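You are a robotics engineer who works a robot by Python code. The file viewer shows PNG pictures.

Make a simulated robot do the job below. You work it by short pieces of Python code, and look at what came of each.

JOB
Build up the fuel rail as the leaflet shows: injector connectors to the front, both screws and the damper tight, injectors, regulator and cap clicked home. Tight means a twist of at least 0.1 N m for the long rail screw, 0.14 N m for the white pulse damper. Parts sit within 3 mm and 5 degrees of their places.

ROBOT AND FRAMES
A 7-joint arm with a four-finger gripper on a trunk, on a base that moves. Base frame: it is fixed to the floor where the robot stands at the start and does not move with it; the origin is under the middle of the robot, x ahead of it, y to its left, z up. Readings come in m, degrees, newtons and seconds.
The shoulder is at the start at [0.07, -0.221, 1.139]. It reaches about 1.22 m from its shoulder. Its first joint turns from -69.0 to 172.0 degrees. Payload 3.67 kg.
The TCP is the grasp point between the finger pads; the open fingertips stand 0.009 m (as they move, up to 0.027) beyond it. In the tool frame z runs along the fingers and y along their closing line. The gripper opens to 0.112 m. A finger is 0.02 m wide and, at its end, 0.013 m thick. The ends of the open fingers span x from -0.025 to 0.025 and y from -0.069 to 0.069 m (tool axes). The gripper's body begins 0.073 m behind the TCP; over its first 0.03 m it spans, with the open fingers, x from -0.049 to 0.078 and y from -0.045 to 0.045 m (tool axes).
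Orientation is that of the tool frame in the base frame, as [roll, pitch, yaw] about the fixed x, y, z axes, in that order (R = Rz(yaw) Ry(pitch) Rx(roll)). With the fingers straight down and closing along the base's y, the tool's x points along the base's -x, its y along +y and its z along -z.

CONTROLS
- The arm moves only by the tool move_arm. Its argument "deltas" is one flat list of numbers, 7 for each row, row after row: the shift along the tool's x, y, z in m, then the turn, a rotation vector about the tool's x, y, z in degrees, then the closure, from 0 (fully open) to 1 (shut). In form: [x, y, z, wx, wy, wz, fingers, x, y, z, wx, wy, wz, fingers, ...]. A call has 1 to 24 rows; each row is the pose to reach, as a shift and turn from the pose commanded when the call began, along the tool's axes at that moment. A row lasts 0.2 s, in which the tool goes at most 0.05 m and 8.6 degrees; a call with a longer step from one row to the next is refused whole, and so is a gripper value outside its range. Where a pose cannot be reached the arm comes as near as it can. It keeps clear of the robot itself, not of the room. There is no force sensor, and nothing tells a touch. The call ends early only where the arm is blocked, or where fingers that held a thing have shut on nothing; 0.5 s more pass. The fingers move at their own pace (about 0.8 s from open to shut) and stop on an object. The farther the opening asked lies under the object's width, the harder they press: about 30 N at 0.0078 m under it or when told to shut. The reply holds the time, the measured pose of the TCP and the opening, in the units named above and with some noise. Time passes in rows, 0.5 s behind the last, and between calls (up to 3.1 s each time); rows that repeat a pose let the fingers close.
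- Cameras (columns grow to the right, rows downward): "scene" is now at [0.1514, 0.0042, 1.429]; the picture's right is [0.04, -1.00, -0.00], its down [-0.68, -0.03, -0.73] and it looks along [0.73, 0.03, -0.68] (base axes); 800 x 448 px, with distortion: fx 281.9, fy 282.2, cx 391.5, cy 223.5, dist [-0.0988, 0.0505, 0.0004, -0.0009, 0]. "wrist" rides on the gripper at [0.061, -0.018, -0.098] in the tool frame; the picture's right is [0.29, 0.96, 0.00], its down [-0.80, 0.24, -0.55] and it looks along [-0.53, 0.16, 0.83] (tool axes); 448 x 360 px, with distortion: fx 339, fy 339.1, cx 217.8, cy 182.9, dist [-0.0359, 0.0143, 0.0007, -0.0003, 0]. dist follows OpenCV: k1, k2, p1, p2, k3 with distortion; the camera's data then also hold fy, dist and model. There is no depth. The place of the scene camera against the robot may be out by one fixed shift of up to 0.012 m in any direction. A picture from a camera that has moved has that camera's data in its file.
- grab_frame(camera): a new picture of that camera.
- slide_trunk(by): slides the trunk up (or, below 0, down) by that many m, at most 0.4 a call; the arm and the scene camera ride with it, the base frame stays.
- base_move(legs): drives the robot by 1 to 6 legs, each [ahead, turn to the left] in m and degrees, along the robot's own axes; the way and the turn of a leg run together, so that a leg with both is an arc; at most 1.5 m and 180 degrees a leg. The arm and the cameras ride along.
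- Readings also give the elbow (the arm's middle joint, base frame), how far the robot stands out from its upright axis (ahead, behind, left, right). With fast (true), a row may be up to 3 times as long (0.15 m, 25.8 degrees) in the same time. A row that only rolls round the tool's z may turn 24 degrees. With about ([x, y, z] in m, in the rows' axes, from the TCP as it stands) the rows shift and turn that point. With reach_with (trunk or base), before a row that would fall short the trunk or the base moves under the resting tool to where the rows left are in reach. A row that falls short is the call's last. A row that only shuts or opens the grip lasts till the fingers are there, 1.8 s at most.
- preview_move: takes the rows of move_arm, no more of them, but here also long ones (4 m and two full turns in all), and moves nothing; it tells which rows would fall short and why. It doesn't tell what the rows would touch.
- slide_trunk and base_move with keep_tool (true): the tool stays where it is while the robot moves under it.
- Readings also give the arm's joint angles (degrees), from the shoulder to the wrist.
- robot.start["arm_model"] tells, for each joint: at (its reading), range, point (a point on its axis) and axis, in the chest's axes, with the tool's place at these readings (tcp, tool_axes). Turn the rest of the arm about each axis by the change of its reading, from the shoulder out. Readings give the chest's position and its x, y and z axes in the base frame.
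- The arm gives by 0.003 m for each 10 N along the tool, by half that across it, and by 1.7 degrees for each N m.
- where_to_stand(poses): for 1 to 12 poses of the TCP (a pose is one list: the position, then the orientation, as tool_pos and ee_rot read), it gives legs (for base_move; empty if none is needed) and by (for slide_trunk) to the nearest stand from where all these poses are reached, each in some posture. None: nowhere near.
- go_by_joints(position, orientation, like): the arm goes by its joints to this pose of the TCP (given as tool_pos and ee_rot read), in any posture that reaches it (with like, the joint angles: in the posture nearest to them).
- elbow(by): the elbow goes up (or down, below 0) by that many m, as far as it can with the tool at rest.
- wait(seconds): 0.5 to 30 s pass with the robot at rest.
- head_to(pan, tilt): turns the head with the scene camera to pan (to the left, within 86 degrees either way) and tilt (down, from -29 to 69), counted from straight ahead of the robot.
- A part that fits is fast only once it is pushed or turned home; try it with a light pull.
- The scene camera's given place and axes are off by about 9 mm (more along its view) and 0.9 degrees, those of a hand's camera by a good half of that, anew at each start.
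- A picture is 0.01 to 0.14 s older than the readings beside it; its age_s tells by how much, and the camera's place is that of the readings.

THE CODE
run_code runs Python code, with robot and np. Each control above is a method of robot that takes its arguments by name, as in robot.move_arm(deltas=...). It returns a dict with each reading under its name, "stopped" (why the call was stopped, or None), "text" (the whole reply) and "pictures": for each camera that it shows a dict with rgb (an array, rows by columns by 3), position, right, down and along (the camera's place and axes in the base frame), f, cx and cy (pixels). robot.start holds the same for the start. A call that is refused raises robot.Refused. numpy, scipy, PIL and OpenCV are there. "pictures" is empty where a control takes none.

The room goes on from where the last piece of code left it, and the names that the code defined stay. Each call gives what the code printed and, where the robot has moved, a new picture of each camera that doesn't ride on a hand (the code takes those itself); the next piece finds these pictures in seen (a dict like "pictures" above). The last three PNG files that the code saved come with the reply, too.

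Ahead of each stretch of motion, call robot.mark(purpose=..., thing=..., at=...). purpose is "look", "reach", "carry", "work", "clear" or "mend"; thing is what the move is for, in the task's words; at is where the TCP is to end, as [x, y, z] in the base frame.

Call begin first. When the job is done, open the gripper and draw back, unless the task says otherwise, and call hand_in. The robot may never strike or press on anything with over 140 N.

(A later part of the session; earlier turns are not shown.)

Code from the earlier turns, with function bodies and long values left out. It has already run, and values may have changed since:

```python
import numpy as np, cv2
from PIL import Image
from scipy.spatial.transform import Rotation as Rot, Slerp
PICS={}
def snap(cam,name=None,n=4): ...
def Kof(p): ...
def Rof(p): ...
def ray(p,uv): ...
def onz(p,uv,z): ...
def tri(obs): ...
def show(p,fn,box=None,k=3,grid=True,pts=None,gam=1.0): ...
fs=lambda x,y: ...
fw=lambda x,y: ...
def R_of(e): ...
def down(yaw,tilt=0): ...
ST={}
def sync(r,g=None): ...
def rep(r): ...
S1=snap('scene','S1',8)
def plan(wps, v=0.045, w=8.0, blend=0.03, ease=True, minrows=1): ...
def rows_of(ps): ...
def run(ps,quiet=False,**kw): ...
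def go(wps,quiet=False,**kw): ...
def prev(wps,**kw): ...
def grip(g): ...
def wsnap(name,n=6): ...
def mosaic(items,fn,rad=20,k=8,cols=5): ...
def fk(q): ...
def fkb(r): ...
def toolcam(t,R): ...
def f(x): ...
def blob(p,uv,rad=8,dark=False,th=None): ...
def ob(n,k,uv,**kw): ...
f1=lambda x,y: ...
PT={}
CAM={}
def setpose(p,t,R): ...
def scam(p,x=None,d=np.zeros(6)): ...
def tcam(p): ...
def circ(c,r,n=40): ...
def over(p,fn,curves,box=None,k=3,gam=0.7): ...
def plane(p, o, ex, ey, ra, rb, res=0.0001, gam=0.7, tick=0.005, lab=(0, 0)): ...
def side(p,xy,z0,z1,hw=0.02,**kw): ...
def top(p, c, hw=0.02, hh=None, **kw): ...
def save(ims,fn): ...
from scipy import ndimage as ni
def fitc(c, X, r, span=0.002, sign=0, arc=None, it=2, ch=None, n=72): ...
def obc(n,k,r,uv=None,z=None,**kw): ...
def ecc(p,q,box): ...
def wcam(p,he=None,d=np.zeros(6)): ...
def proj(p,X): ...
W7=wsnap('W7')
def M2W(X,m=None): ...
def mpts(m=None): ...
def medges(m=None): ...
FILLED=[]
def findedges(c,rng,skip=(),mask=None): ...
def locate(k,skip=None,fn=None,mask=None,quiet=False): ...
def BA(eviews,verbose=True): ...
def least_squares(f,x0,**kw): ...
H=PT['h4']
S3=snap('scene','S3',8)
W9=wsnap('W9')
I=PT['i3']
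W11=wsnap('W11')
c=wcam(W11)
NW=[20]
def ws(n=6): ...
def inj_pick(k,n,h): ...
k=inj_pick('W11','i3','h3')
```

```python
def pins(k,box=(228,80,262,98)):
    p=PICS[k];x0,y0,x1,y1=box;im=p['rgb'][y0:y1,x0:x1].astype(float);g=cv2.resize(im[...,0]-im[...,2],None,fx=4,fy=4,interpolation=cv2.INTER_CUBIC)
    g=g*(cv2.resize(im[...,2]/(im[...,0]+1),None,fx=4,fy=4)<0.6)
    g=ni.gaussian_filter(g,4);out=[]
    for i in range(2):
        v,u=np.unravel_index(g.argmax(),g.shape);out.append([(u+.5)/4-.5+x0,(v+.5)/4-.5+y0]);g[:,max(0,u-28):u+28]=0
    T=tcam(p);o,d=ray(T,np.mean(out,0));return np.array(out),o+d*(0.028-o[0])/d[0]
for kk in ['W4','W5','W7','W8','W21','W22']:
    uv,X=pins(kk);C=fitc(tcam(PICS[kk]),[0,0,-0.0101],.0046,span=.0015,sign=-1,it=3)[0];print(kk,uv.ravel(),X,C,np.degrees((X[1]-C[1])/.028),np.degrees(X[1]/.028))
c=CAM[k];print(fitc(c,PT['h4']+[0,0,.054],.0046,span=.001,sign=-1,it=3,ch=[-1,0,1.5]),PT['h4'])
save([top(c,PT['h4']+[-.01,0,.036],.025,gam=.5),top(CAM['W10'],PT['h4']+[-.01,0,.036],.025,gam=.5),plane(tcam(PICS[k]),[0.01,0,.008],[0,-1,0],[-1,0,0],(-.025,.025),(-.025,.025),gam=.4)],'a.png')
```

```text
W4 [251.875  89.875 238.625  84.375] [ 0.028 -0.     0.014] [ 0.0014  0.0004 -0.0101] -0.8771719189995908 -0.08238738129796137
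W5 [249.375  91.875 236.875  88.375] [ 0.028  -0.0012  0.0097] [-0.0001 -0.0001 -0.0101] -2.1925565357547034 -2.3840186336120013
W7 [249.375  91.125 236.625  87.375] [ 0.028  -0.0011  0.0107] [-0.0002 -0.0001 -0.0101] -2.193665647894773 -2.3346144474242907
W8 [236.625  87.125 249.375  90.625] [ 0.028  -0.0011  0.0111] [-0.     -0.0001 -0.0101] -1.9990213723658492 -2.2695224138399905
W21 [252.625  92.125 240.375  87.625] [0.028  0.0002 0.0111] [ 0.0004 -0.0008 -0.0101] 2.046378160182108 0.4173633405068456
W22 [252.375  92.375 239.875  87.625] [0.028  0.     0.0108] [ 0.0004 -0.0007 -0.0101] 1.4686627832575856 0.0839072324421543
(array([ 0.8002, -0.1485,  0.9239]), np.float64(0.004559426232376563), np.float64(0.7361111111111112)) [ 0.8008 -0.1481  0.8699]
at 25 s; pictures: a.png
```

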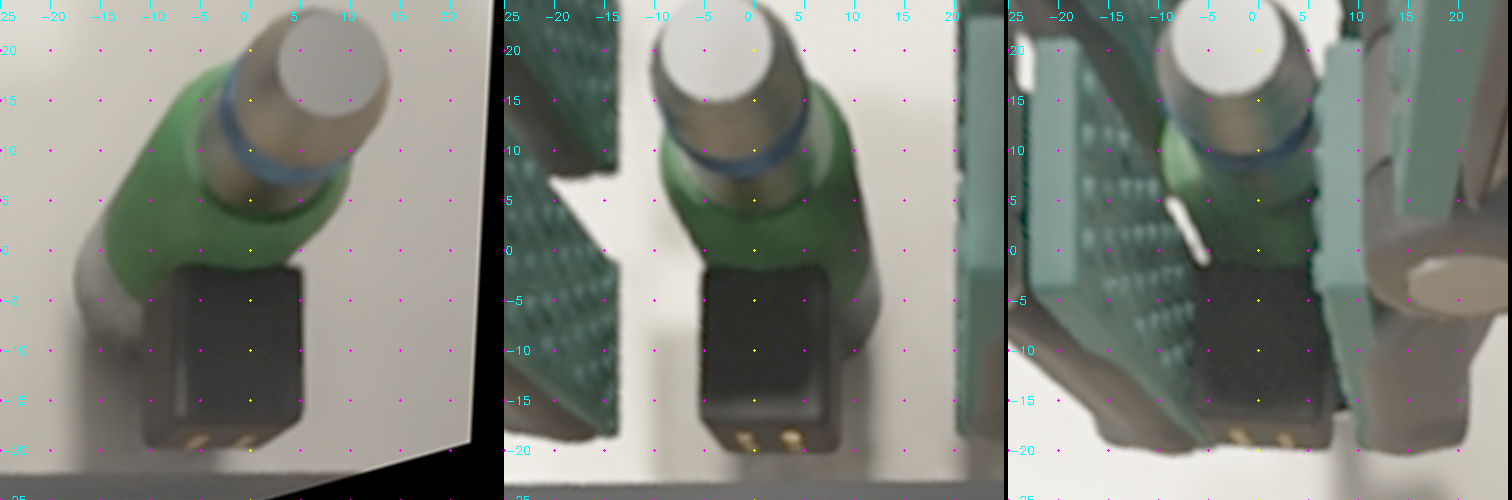

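```python
def inj_press(k,h):
    c=CAM[k];H=PT[h];uv,X=pins(k);C=fitc(tcam(PICS[k]),[0,0,-0.0101],.0046,span=.0015,sign=-1,it=3)[0]
    a=np.degrees((X[1]-C[1]/2)/.028)+0.5;print('connector turn',a);assert abs(a)<5
    ST['p']=(c['ep']*2+ST['p'])/3;R=down(180.27)*Rot.from_euler('z',-a,degrees=True)
    robot.mark(purpose='work',thing='injector',at=[H[0],H[1],0.914])
    r=go([([H[0],H[1],0.929],R,None),([H[0],H[1],0.904],None,None)],v=0.007,blend=0)
    FILLED.append(h);k1=ws();c1=locate(k1)
    r=go([([H[0],H[1],c1['ep'][2]+0.0025],None,None)],v=0.008)
    k2=ws();c2=locate(k2,fn='a.png');print('rose by',c2['ep'][2]-c1['ep'][2],ecc(PICS[k1],PICS[k2],(208,170,240,200)))
    return abs(c1['ep'][2]-0.914)<.0015 and c2['ep'][2]-c1['ep'][2]<.0007
def inj_next(n):
    p=ST['p'].copy();robot.mark(purpose='clear',thing='injector',at=[p[0],p[1],0.965])
    r=grip(0.66);k=ws();locate(k,fn='a.png');I=PT[n]
    robot.mark(purpose='reach',thing='injector',at=[I[0],I[1],0.878])
    r=go([([p[0],p[1],0.972],None,None,0.03),([I[0],I[1],0.96],down(180),None),([I[0],I[1],0.92],None,None,0.03)],blend=0.02)
    k=ws();over(wcam(PICS[k]),'w.png',[circ(I,.0046)]);return k
if inj_press(k,'h3'): k=inj_next('i2')
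```

```text
connector turn 1.2762850078498698
t 26.3 pos [ 0.8004 -0.0751  0.9133] rot [-179.7, -0.2, -178.5] w 0.0168 stop None q [156.5, 16.3, -11.8, 137.6, -32.8, -18.9, 36.8]
   meas-cmd mm [-0.0538  1.0837  9.3   ] deg [0.3  0.2  0.05]
W23 n 108 / 111 {'b': 21, 'f': 38, 'h2': 13, 'l': 36} rms 0.25 TCP [ 0.7997 -0.0766  0.9147] rot [-179.58   -0.13 -178.57] est-read [-0.7 -1.5  1.4] est-cmd [-0.7 -0.4 10.7]
t 27.1 pos [ 0.8004 -0.0751  0.9133] rot [-179.7, -0.2, -178.5] w 0.0168 stop None q [156.8, 16.2, -11.8, 137.7, -32.6, -19.0, 36.7]
   meas-cmd mm [-0.0538  1.0837 -3.9188] deg [0.3  0.2  0.05]
W24 n 109 / 112 {'b': 21, 'f': 39, 'h2': 13, 'l': 36} rms 0.24 TCP [ 0.7997 -0.0767  0.9147] rot [-179.61   -0.19 -178.6 ] est-read [-0.7 -1.6  1.4] est-cmd [-0.7 -0.5 -2.5]
rose by -8.15274426579915e-06 (array([0.033 , 0.0134], dtype=float32), 1.0)
t 28.1 pos [ 0.8013 -0.0751  0.9176] rot [179.9, -0.2, -178.3] w 0.0378 stop None q [157.2, 16.6, -11.7, 137.6, -32.6, -19.4, 36.3]
   meas-cmd mm [0.8462 1.0837 0.3812] deg [-0.1   0.2  -0.15]
W25 n 103 / 107 {'b': 24, 'f': 36, 'h2': 7, 'l': 36} rms 0.18 TCP [ 0.8012 -0.0758  0.9176] rot [-179.98   -0.08 -178.3 ] est-read [-0.1 -0.7  0. ] est-cmd [0.8 0.4 0.4]
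t 31.7 pos [0.7781 0.3121 0.9214] rot [180.0, 0.0, -179.9] w 0.0378 stop None q [145.2, -8.1, 22.4, 115.5, -12.7, -30.0, 58.2]
   meas-cmd mm [-0.2846 -1.9756  1.4   ] deg [ 0.   0.  -0.1]
at 32 s; pictures: scene, a.png, w.png
```

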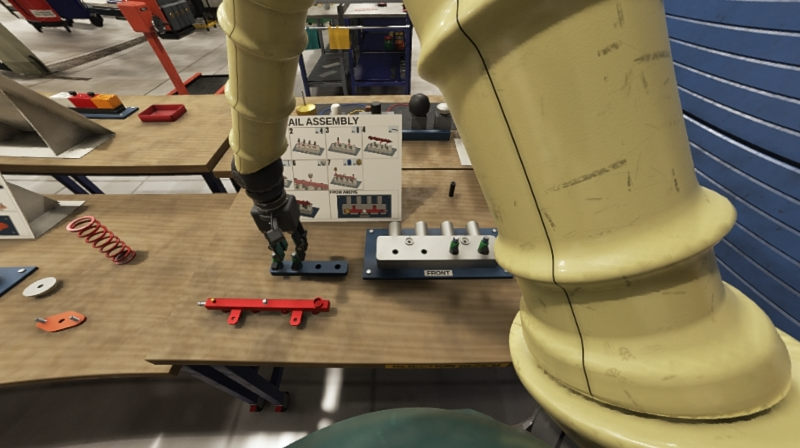

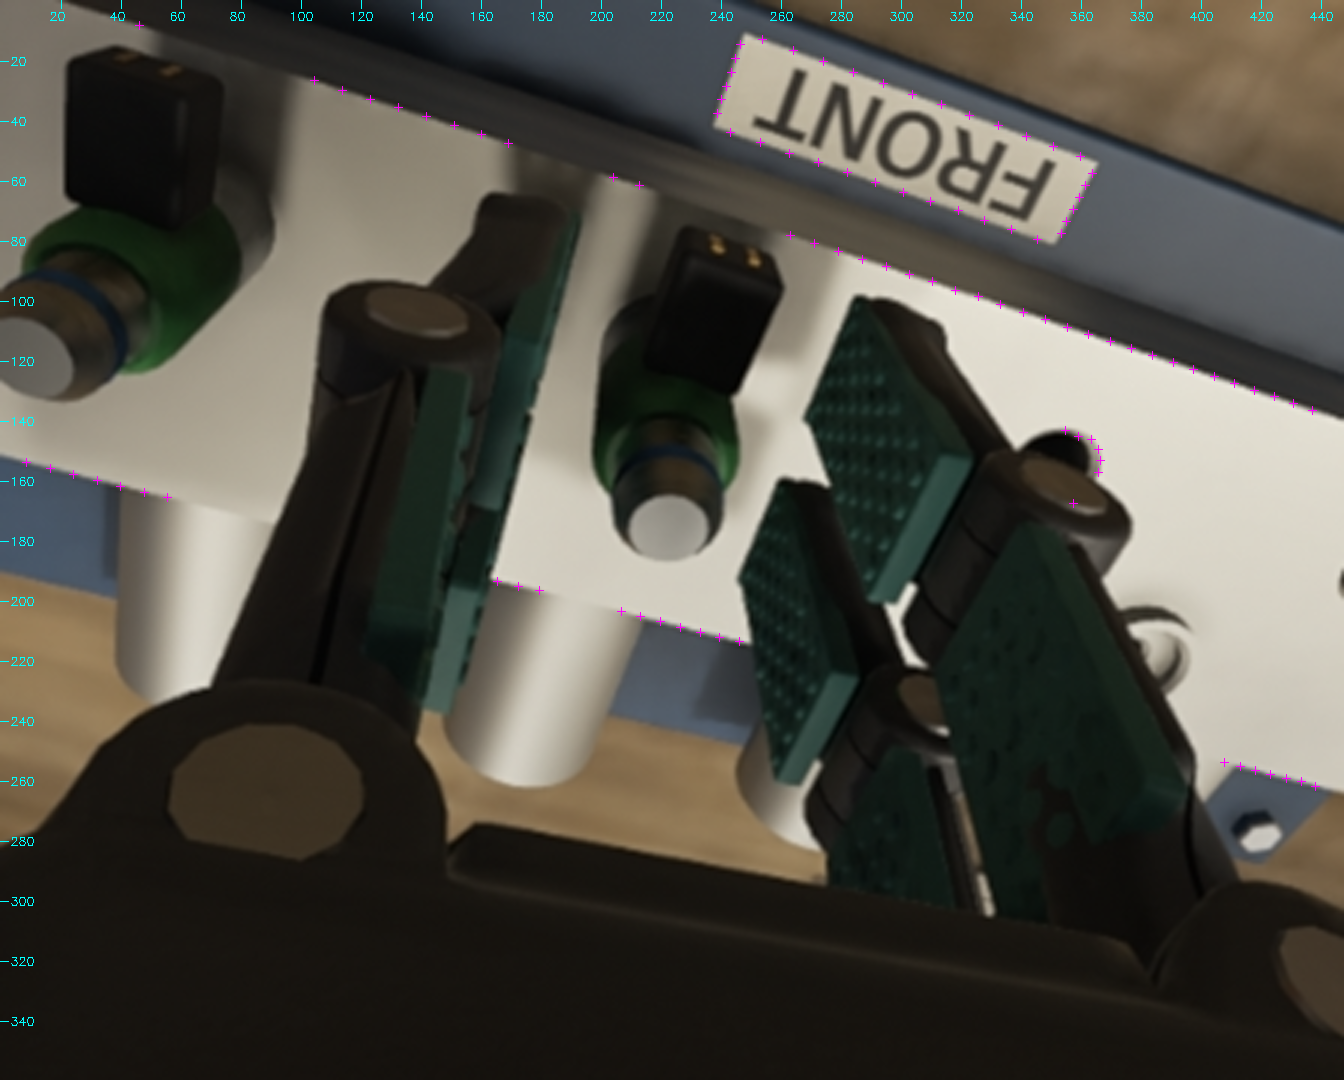

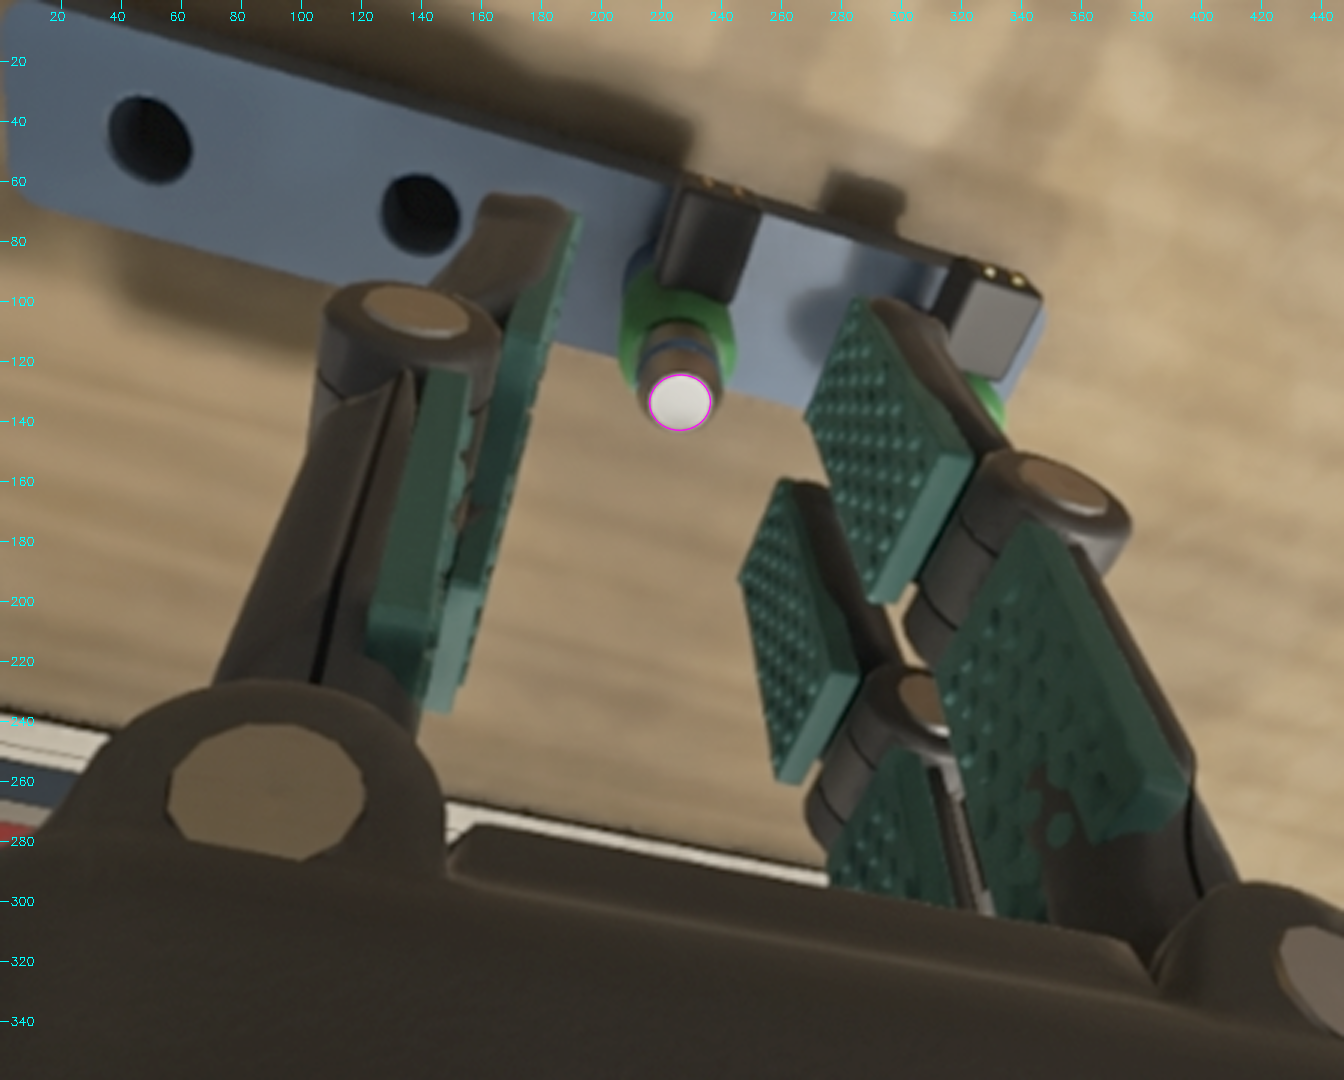

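```python
k=inj_pick(k,'i2','h2');print(pins(k))
```

```text
offset [ 0.0002  0.002  -0.0333] 0.00463312186406299 1.0
t 33.5 pos [0.7788 0.315  0.878 ] rot [-179.9, -0.1, -179.9] w 0.0166 stop None q [141.4, -10.2, 21.3, 114.9, -12.6, -26.4, 58.4]
   meas-cmd mm [ 0.2393 -1.1113 -0.5   ] deg [ 0.1  0.1 -0.1]
in hand [ 0.0008  0.     -0.0101] 0.004588209294497966 1.0
t 36.2 pos [ 0.8008 -0.0043  0.936 ] rot [180.0, -0.1, -179.9] w 0.0166 stop None q [156.8, 12.4, -3.2, 135.9, -27.5, -22.2, 42.1]
   meas-cmd mm [ 0.6893 -0.0464  0.    ] deg [ 0.   0.1 -0.1]
W28 n 104 / 107 {'b': 14, 'e': 16, 'f': 41, 'h1': 15, 'l': 18} rms 0.18 TCP [ 0.7997 -0.0041  0.9362] rot [-179.92   -0.08 -179.85] est-read [-1.1  0.2  0.2] est-cmd [-0.4  0.2  0.2]
in hand [ 0.0006  0.     -0.0101] 0.004601597060474607 1.0 to go [ 0.0004 -0.0002 -0.0663]
(array([[248.125,  89.875],
       [235.625,  86.375]]), array([ 0.028 , -0.0015,  0.0116]))
at 36 s; pictures: scene, w.png
```

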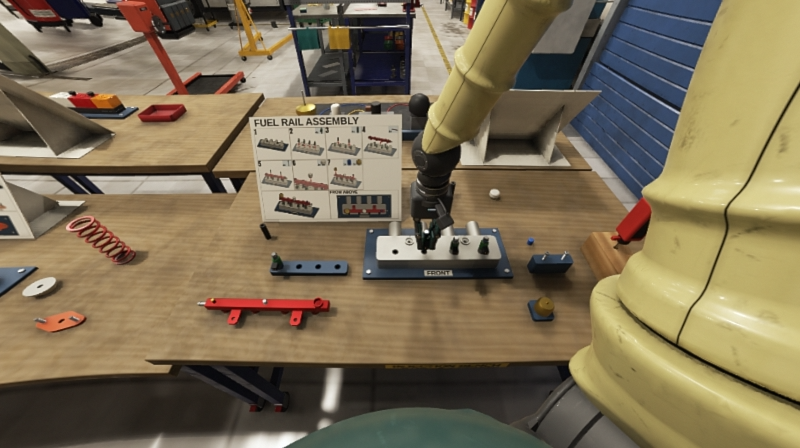

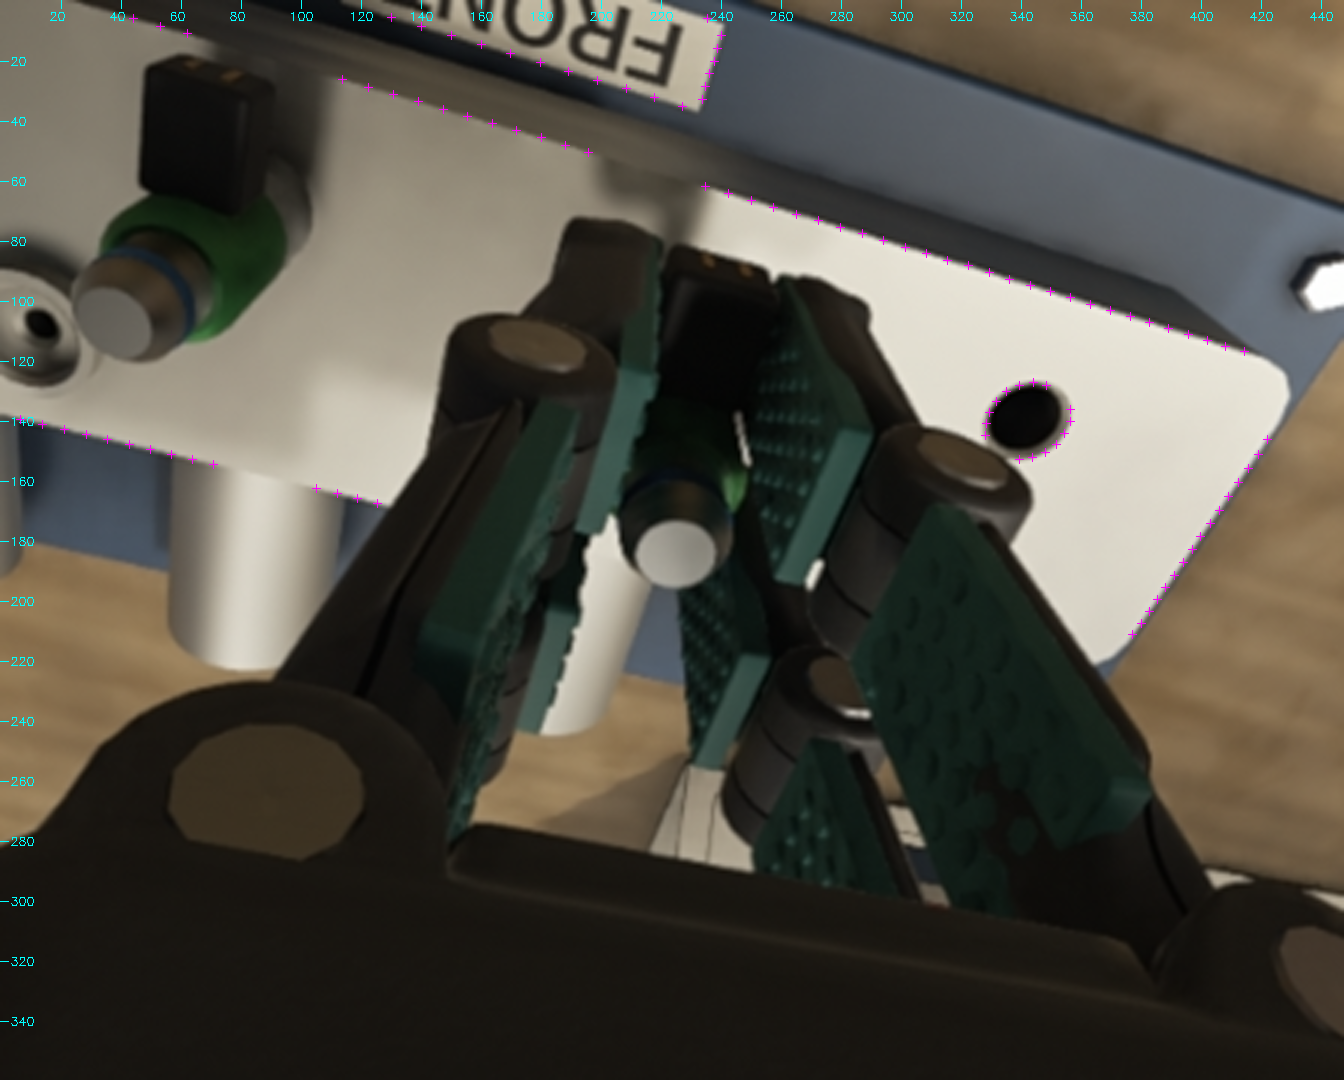

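```python
if inj_press(k,'h2'): k=inj_next('i1')
```

```text
connector turn -2.5648236209786255
t 37.6 pos [ 0.8006 -0.0046  0.9141] rot [-180.0, -0.2, 177.8] w 0.0166 stop None q [153.6, 11.4, -3.8, 135.7, -26.6, -19.1, 43.4]
   meas-cmd mm [ 0.4893 -0.3464 10.1   ] deg [ 0.    0.2  -0.09]
W29 n 101 / 105 {'b': 14, 'e': 14, 'f': 38, 'h1': 14, 'l': 21} rms 0.18 TCP [ 0.7995 -0.004   0.9147] rot [-179.94   -0.21  177.85] est-read [-1.1  0.6  0.6] est-cmd [-0.6  0.2 10.7]
t 38.4 pos [ 0.8007 -0.0046  0.9141] rot [-180.0, -0.3, 177.8] w 0.0166 stop None q [154.0, 11.3, -3.8, 136.0, -26.4, -19.1, 43.3]
   meas-cmd mm [ 0.5893 -0.3464 -3.1327] deg [ 0.    0.3  -0.09]
W30 n 100 / 105 {'b': 14, 'e': 14, 'f': 38, 'h1': 13, 'l': 21} rms 0.17 TCP [ 0.7995 -0.0041  0.9147] rot [-179.97   -0.23  177.85] est-read [-1.2  0.5  0.6] est-cmd [-0.6  0.2 -2.5]
rose by 1.4629432022461586e-05 (array([-0.0409,  0.033 ], dtype=float32), 1.0)
t 39.0 pos [ 0.8016 -0.004   0.917 ] rot [179.9, -0.3, 177.8] w 0.0375 stop None q [154.2, 11.5, -3.8, 135.8, -26.4, -19.5, 43.1]
   meas-cmd mm [ 1.4893  0.2536 -0.2327] deg [-0.1   0.3  -0.09]
W31 n 99 / 102 {'b': 19, 'e': 14, 'f': 38, 'h1': 9, 'l': 19} rms 0.18 TCP [ 0.8006 -0.0046  0.9178] rot [-179.99   -0.21  177.81] est-read [-1.  -0.6  0.8] est-cmd [ 0.5 -0.4  0.6]
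t 41.8 pos [0.7784 0.3629 0.9208] rot [179.9, 0.0, -179.9] w 0.0375 stop None q [143.5, -11.4, 24.3, 110.0, -10.3, -32.8, 59.0]
   meas-cmd mm [ 0.1943 -0.9424  0.8   ] deg [-0.1  0.  -0.1]
at 42 s; pictures: scene, a.png, w.png
```

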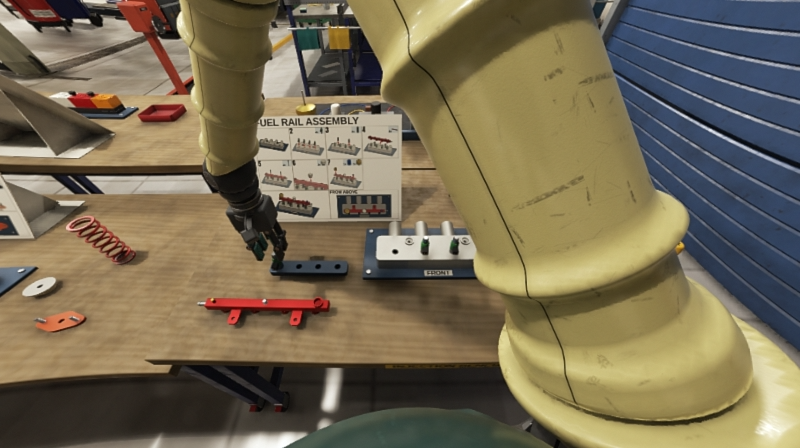

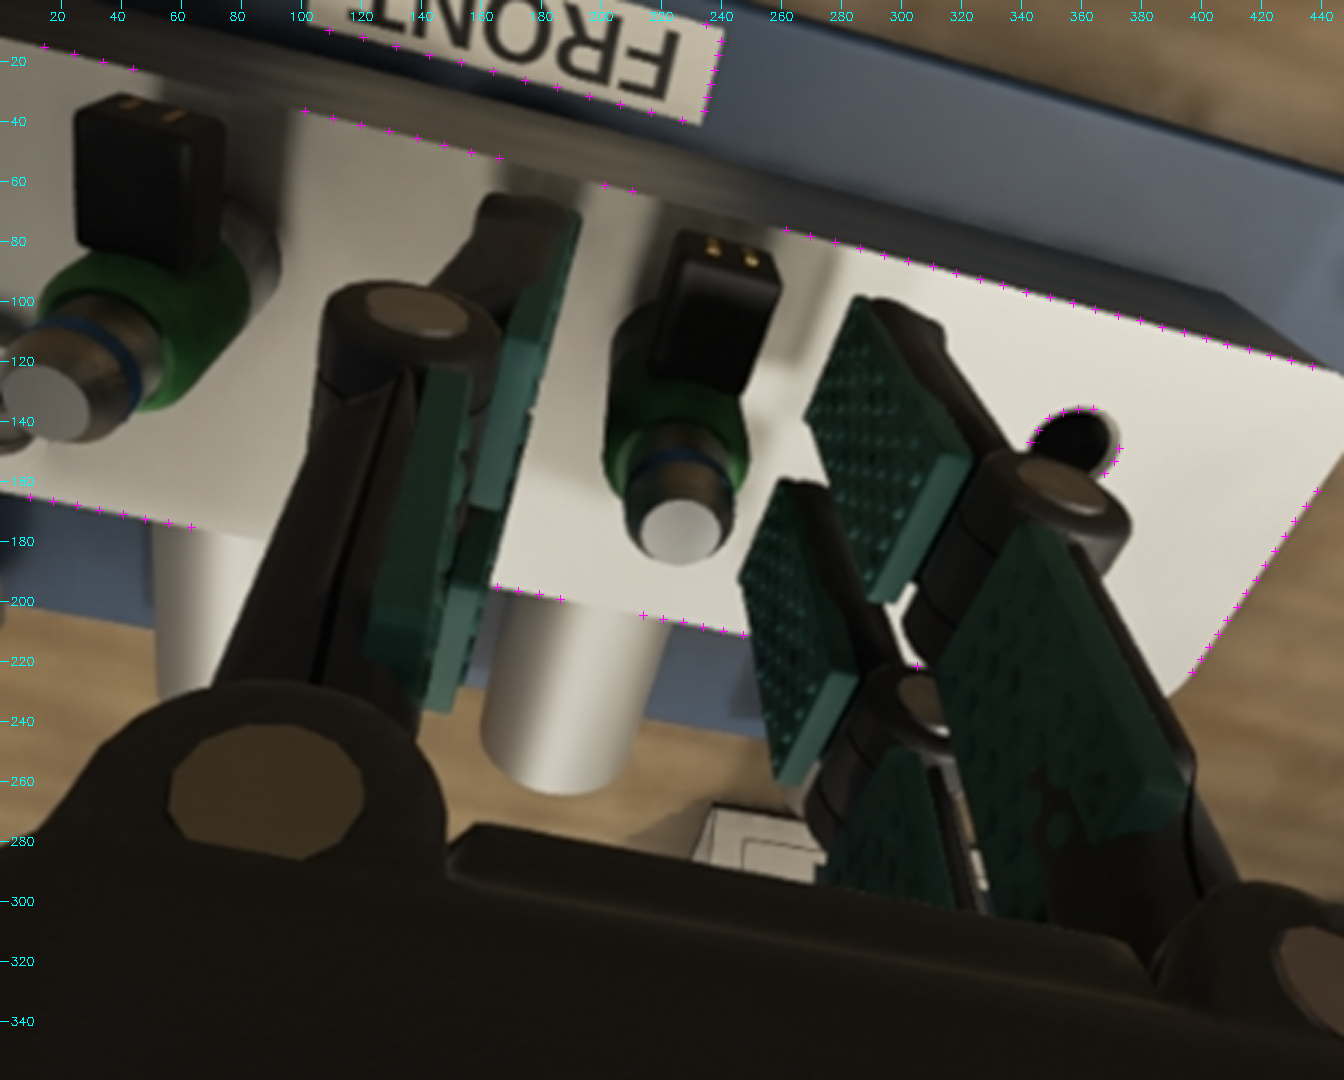

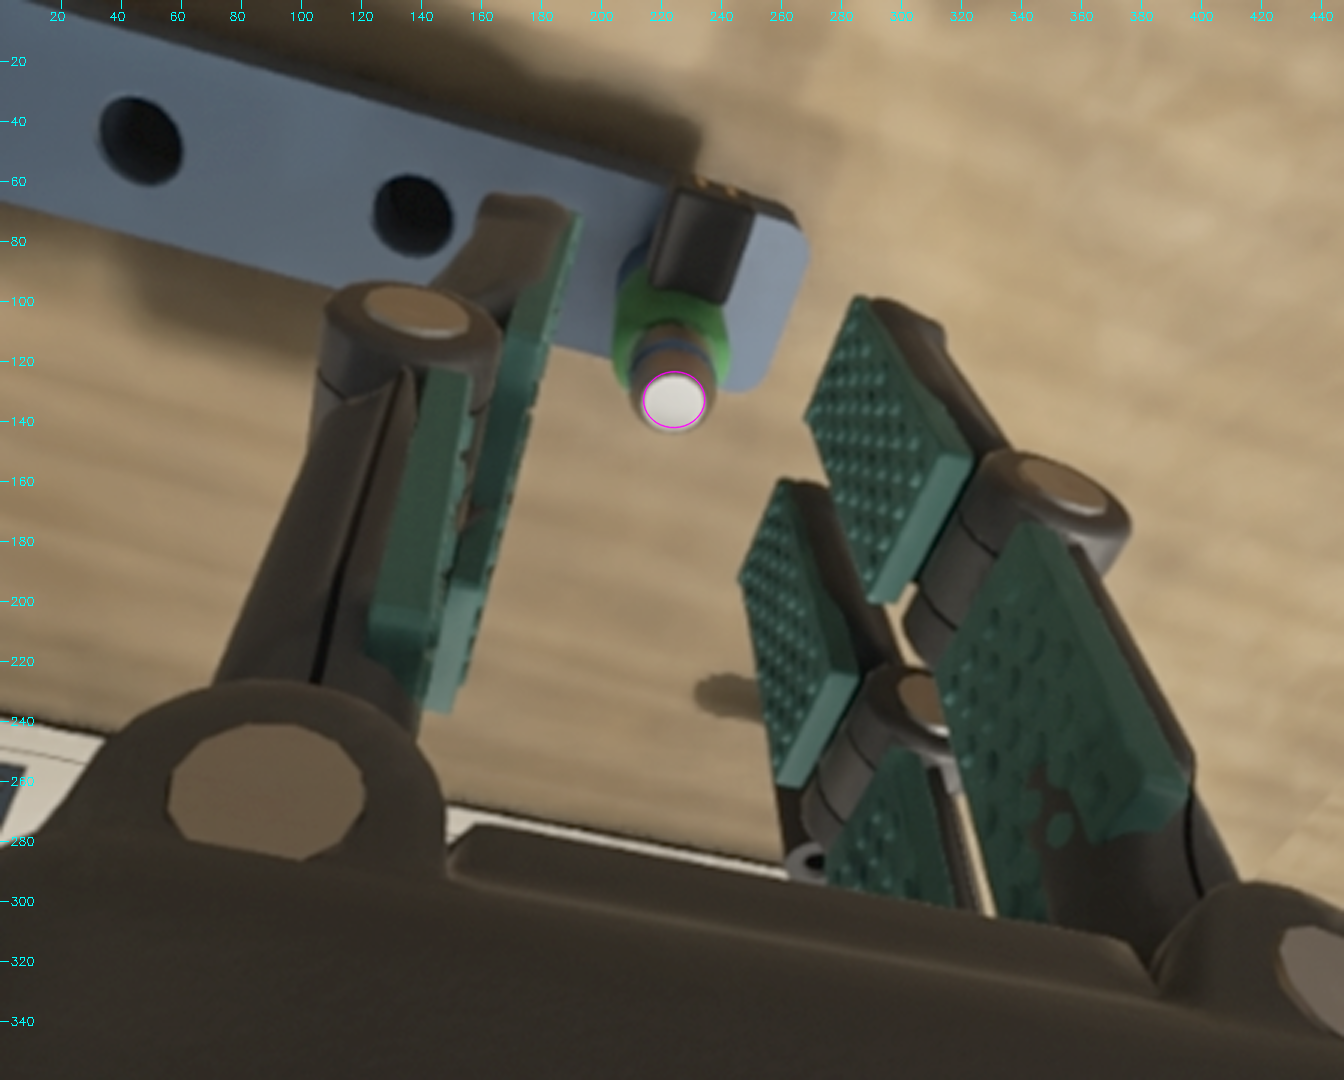

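```python
k=inj_pick(k,'i1','h1');print(pins(k))
```

```text
offset [ 0.0004  0.001  -0.0327] 0.004632786955795538 1.0
t 43.5 pos [0.7796 0.3646 0.8791] rot [179.8, 0.0, -179.9] w 0.0166 stop None q [139.9, -13.2, 23.0, 109.5, -10.3, -29.2, 59.0]
   meas-cmd mm [ 0.9572 -0.263   0.6   ] deg [-0.2  0.  -0.1]
in hand [ 0.0007 -0.0002 -0.0101] 0.004588695227802156 1.0
t 46.8 pos [0.8006 0.0699 0.9352] rot [180.0, 0.1, -179.9] w 0.0166 stop None q [153.8, 7.4, 4.3, 132.5, -22.2, -23.1, 45.3]
   meas-cmd mm [ 0.8324  2.2234 -0.8   ] deg [-0.  -0.1 -0.1]
W34 n 39 / 39 {'b': 14, 'e': 4, 'f': 21} rms 0.09 TCP [0.8009 0.0696 0.9357] rot [-179.95    0.15 -179.87] est-read [ 0.3 -0.3  0.5] est-cmd [ 1.1  2.  -0.3]
in hand [ 0.0006 -0.0002 -0.0101] 0.0046099372893915625 1.0 to go [-0.0011 -0.002  -0.0658]
(array([[236.125,  86.375],
       [248.625,  90.125]]), array([ 0.028 , -0.0013,  0.0116]))
at 47 s; pictures: scene, w.png
```

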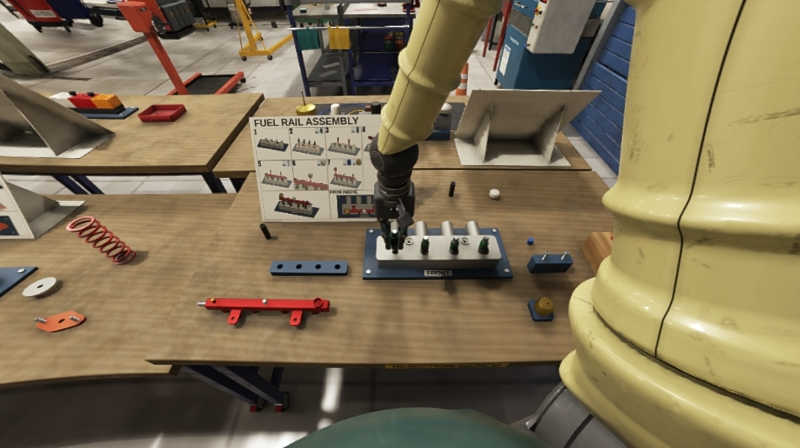

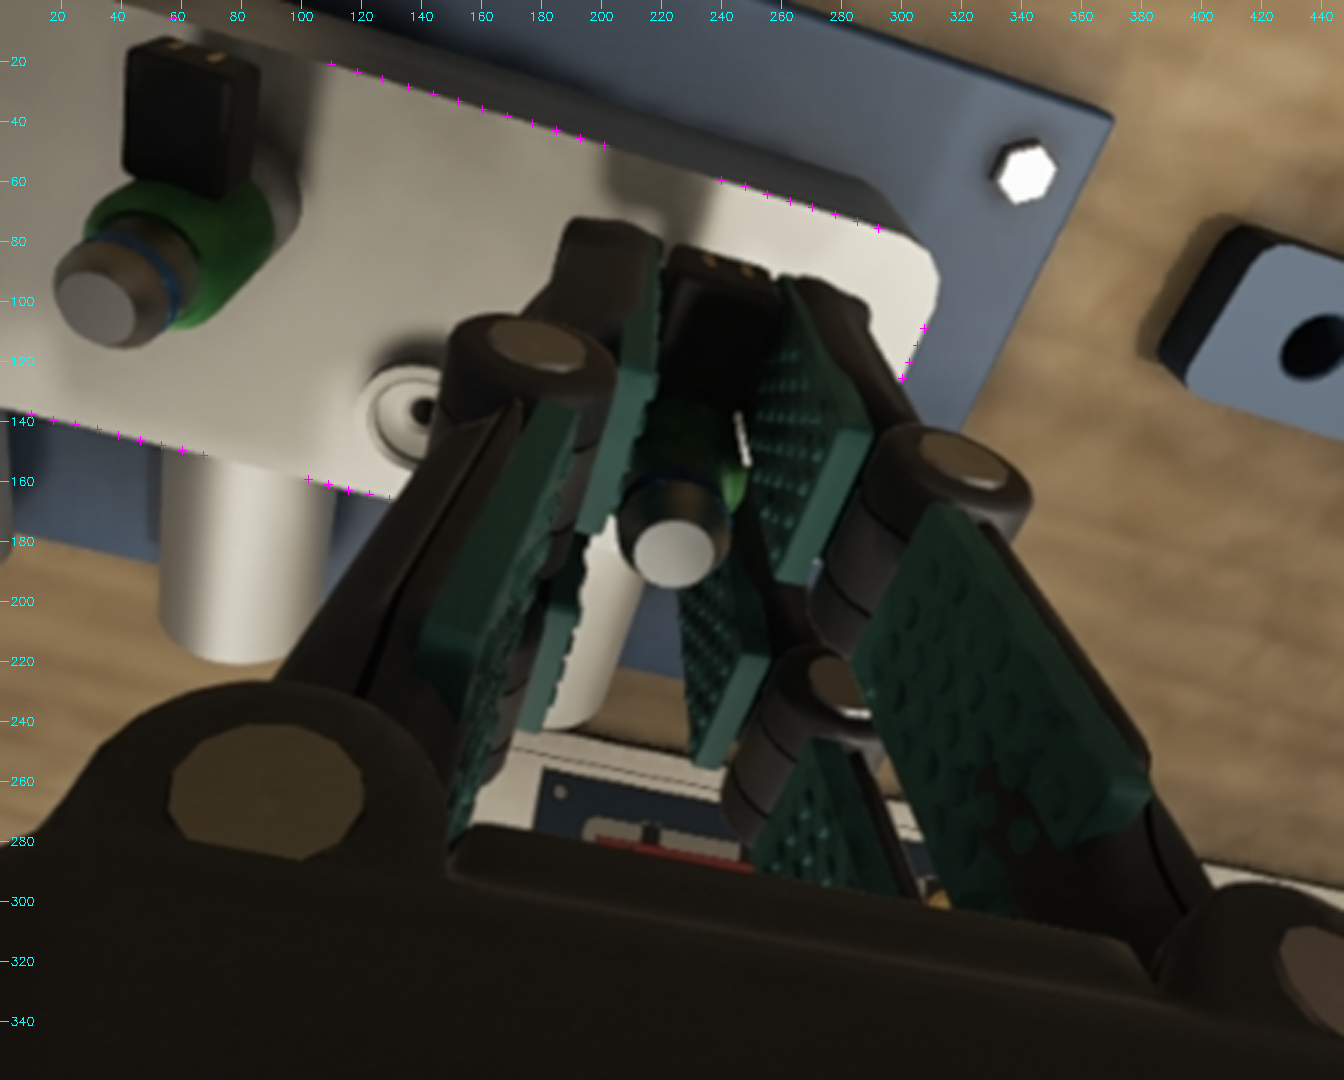

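```python
ST['p']=CAM[k]['ep'].copy()
if inj_press(k,'h1'):
    p=ST['p'].copy();robot.mark(purpose='clear',thing='injector',at=[p[0],p[1],0.965])
    r=grip(0.66);k=ws();locate(k,fn='a.png');I=PT['s1']
    robot.mark(purpose='reach',thing='spacer',at=[I[0],I[1],0.871])
    wp=[([p[0],p[1],0.972],None,None,0.03),([I[0],I[1],0.955],down(180),None),([I[0],I[1],0.915],None,None,0.03)]
    prev(wp,blend=.02)
    r=go(wp,blend=0.02)
    k=ws();over(wcam(PICS[k]),'w.png',[circ(I,.007),circ(I-[0,0,.051],.007)])
```

```text
connector turn -1.9646934596527874
t 48.2 pos [0.7994 0.0661 0.9139] rot [179.8, 0.0, 178.6] w 0.0166 stop None q [151.3, 6.9, 3.7, 132.8, -22.9, -20.0, 47.3]
   meas-cmd mm [-0.3676 -1.5766  9.9   ] deg [-0.2   0.   -0.29]
W35 n 38 / 38 {'b': 15, 'e': 3, 'f': 20} rms 0.12 TCP [0.7989 0.0673 0.9154] rot [179.73  -0.01 178.67] est-read [-0.5  1.2  1.5] est-cmd [-0.9 -0.4 11.4]
t 49.0 pos [0.7994 0.0661 0.9139] rot [179.8, -0.1, 178.6] w 0.0164 stop None q [151.7, 6.9, 3.7, 133.1, -22.7, -20.1, 47.2]
   meas-cmd mm [-0.3676 -1.5766 -3.9888] deg [-0.2   0.1  -0.29]
W36 n 38 / 38 {'b': 15, 'e': 3, 'f': 20} rms 0.11 TCP [0.7989 0.0672 0.9155] rot [179.72  -0.1  178.68] est-read [-0.5  1.1  1.6] est-cmd [-0.8 -0.4 -2.4]
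rose by 9.833250359270185e-05 (array([-0.0407,  0.0644], dtype=float32), 1.0)
t 50.1 pos [0.7997 0.0661 0.918 ] rot [179.8, -0.1, 178.6] w 0.0376 stop None q [151.9, 7.1, 3.7, 133.0, -22.7, -20.5, 47.0]
   meas-cmd mm [-0.0676 -1.5766  0.1112] deg [-0.2   0.1  -0.29]
W37 n 43 / 43 {'b': 20, 'f': 22, 'l': 1} rms 0.10 TCP [0.7991 0.0661 0.9184] rot [179.81  -0.11 178.64] est-read [-0.6 -0.   0.4] est-cmd [-0.6 -1.6  0.5]
13 every row is in reach
t 53.3 pos [0.8879 0.4308 0.9159] rot [-179.9, -0.1, -180.0] w 0.0376 stop None q [133.3, -11.3, 21.7, 90.1, -12.1, -43.6, 56.2]
   meas-cmd mm [ 0.4561 -1.7177  0.9   ] deg [ 0.1  0.1 -0. ]
at 53 s; pictures: scene, a.png, w.png
```

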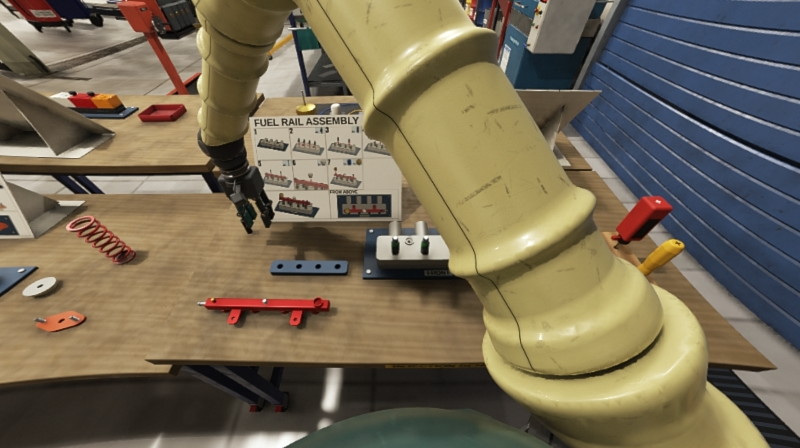

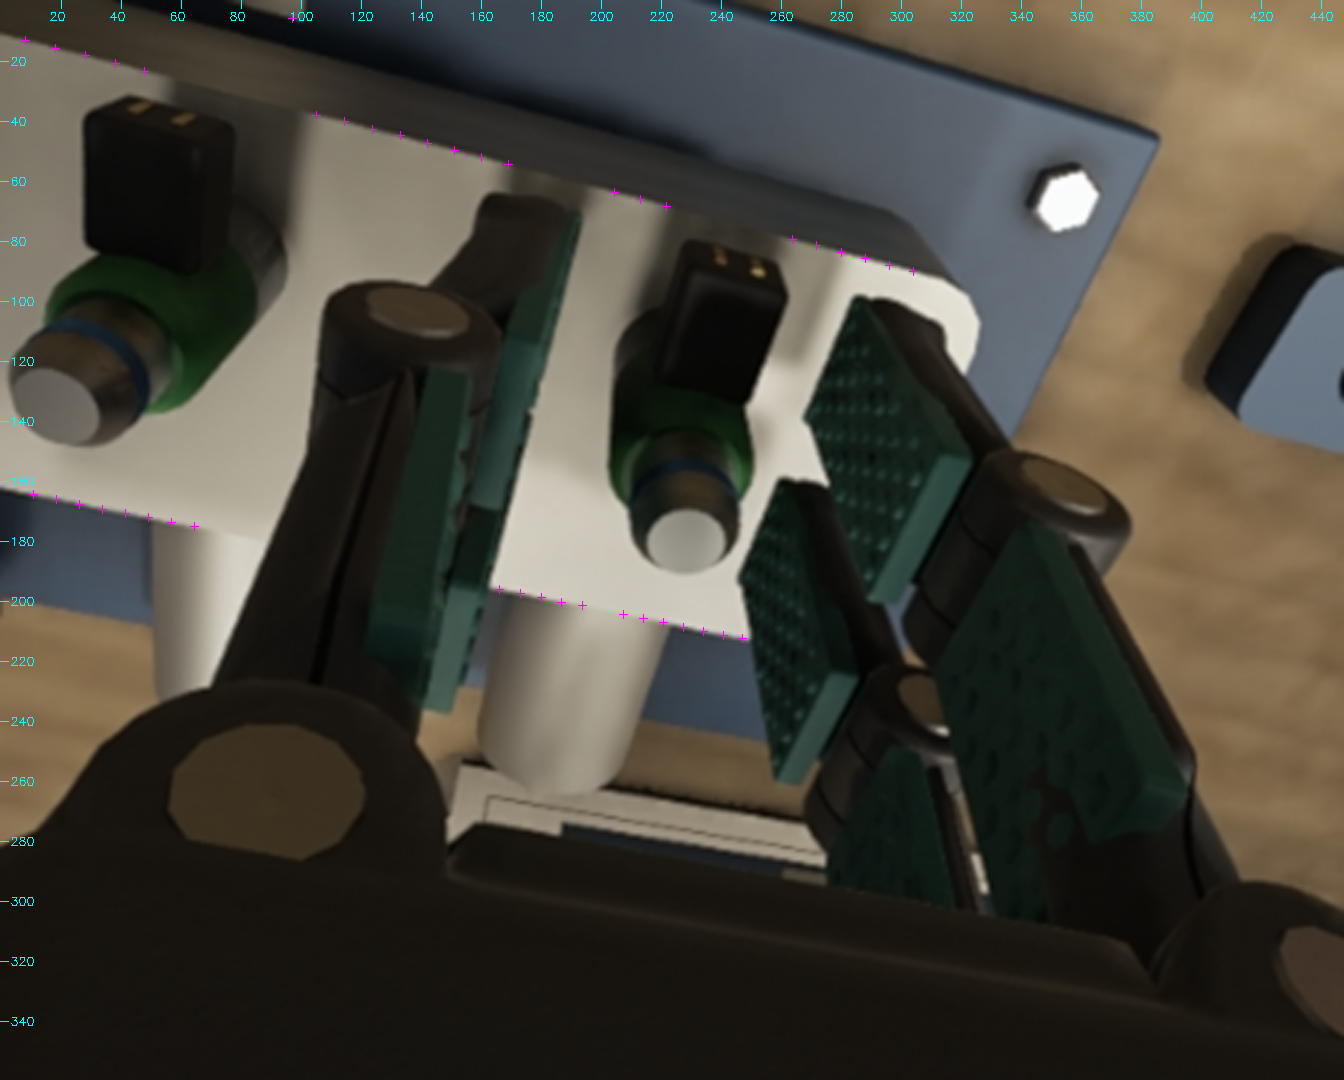

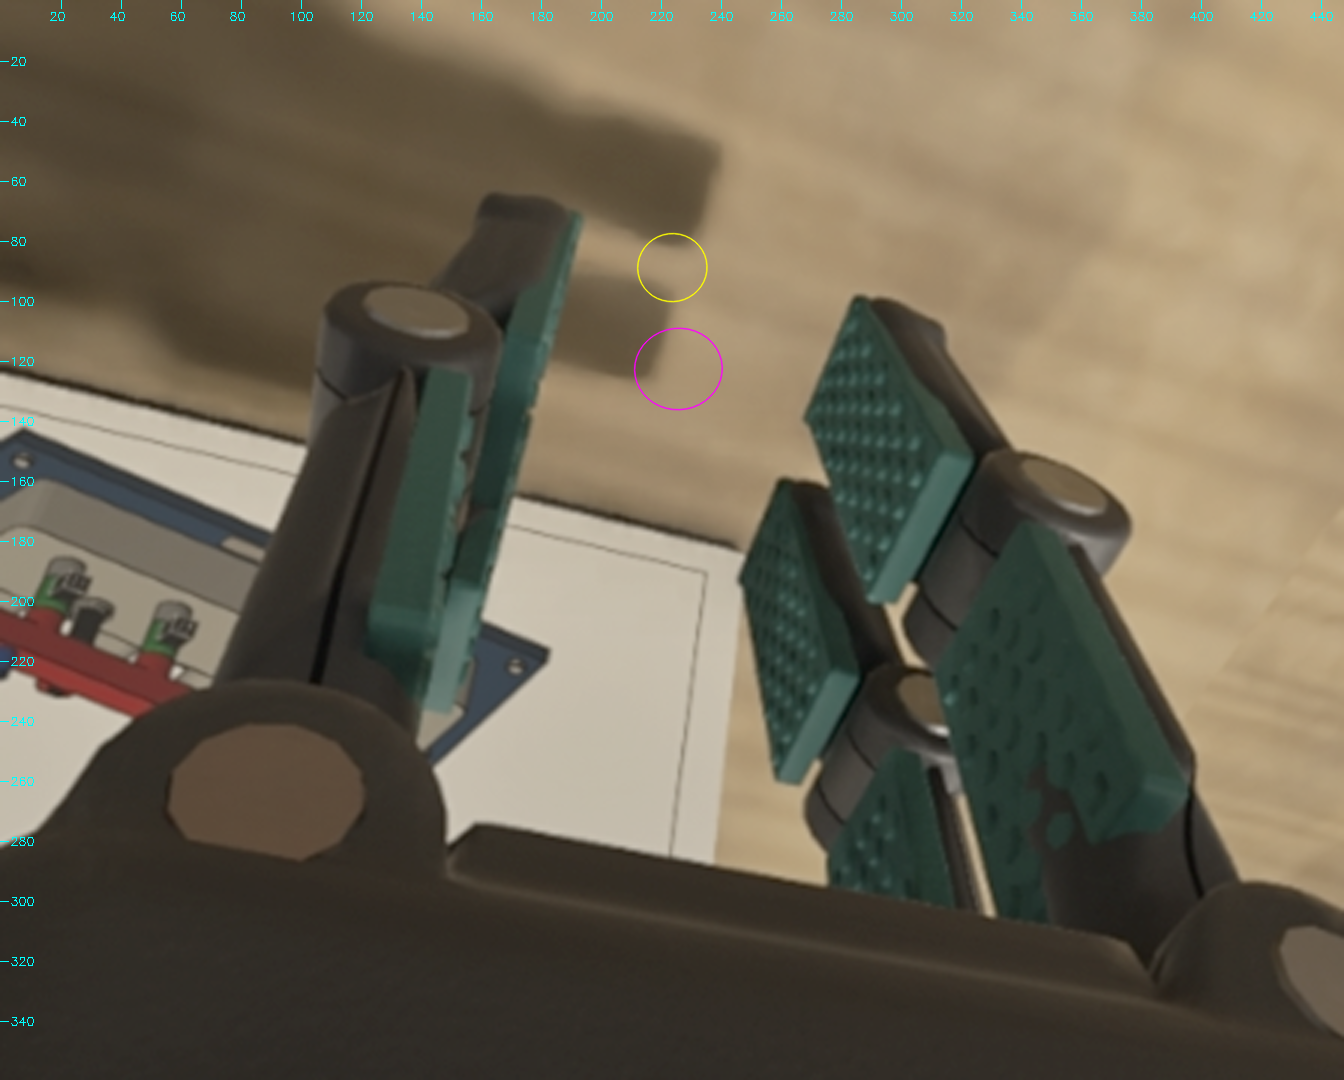

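```python
S4=snap('scene','S4',8);show(S4,'s.png',(0,80,800,448),2,gam=.8)
show(S4,'s2.png',(130,150,480,380),5,gam=.7)
d=np.abs(S4['rgb'].astype(float)*S1['rgb'][330:350,200:400].mean()/S4['rgb'][330:350,200:400].mean()-S1['rgb']).max(2);Image.fromarray(np.clip(d*3,0,255).astype(np.uint8)).resize((1600,896)).save('d.png')
print(ST['r']['text'])
```

```text
t: 53.3
tool_pos: [0.8879, 0.4308, 0.9159]
ee_rot: [-179.9, -0.1, -180.0]
grip_width: 0.0376
joint angles: [133.3, -11.3, 21.7, 90.1, -12.1, -43.6, 56.2]
elbow: [0.684, 0.141, 1.4605]
joints allow a turn about the tool's z of: [30.0, -260.0]
trunk travel left (down, up): [-0.587, 0.253]
robot x, y, heading: [0.2201, 0.0449, 24.2]
stands out: [0.839, 0.28, 0.3, 0.301]
chest position: [0.2181, 0.0469, 1.1381]
chest axes: [[0.9112, 0.4119, -0.0002], [-0.4119, 0.9112, 0.0002], [0.0002, -0.0001, 1.0]]
head pan, tilt: [-24.0, 47.1]
at 53 s; pictures: s.png, s2.png, d.png
```

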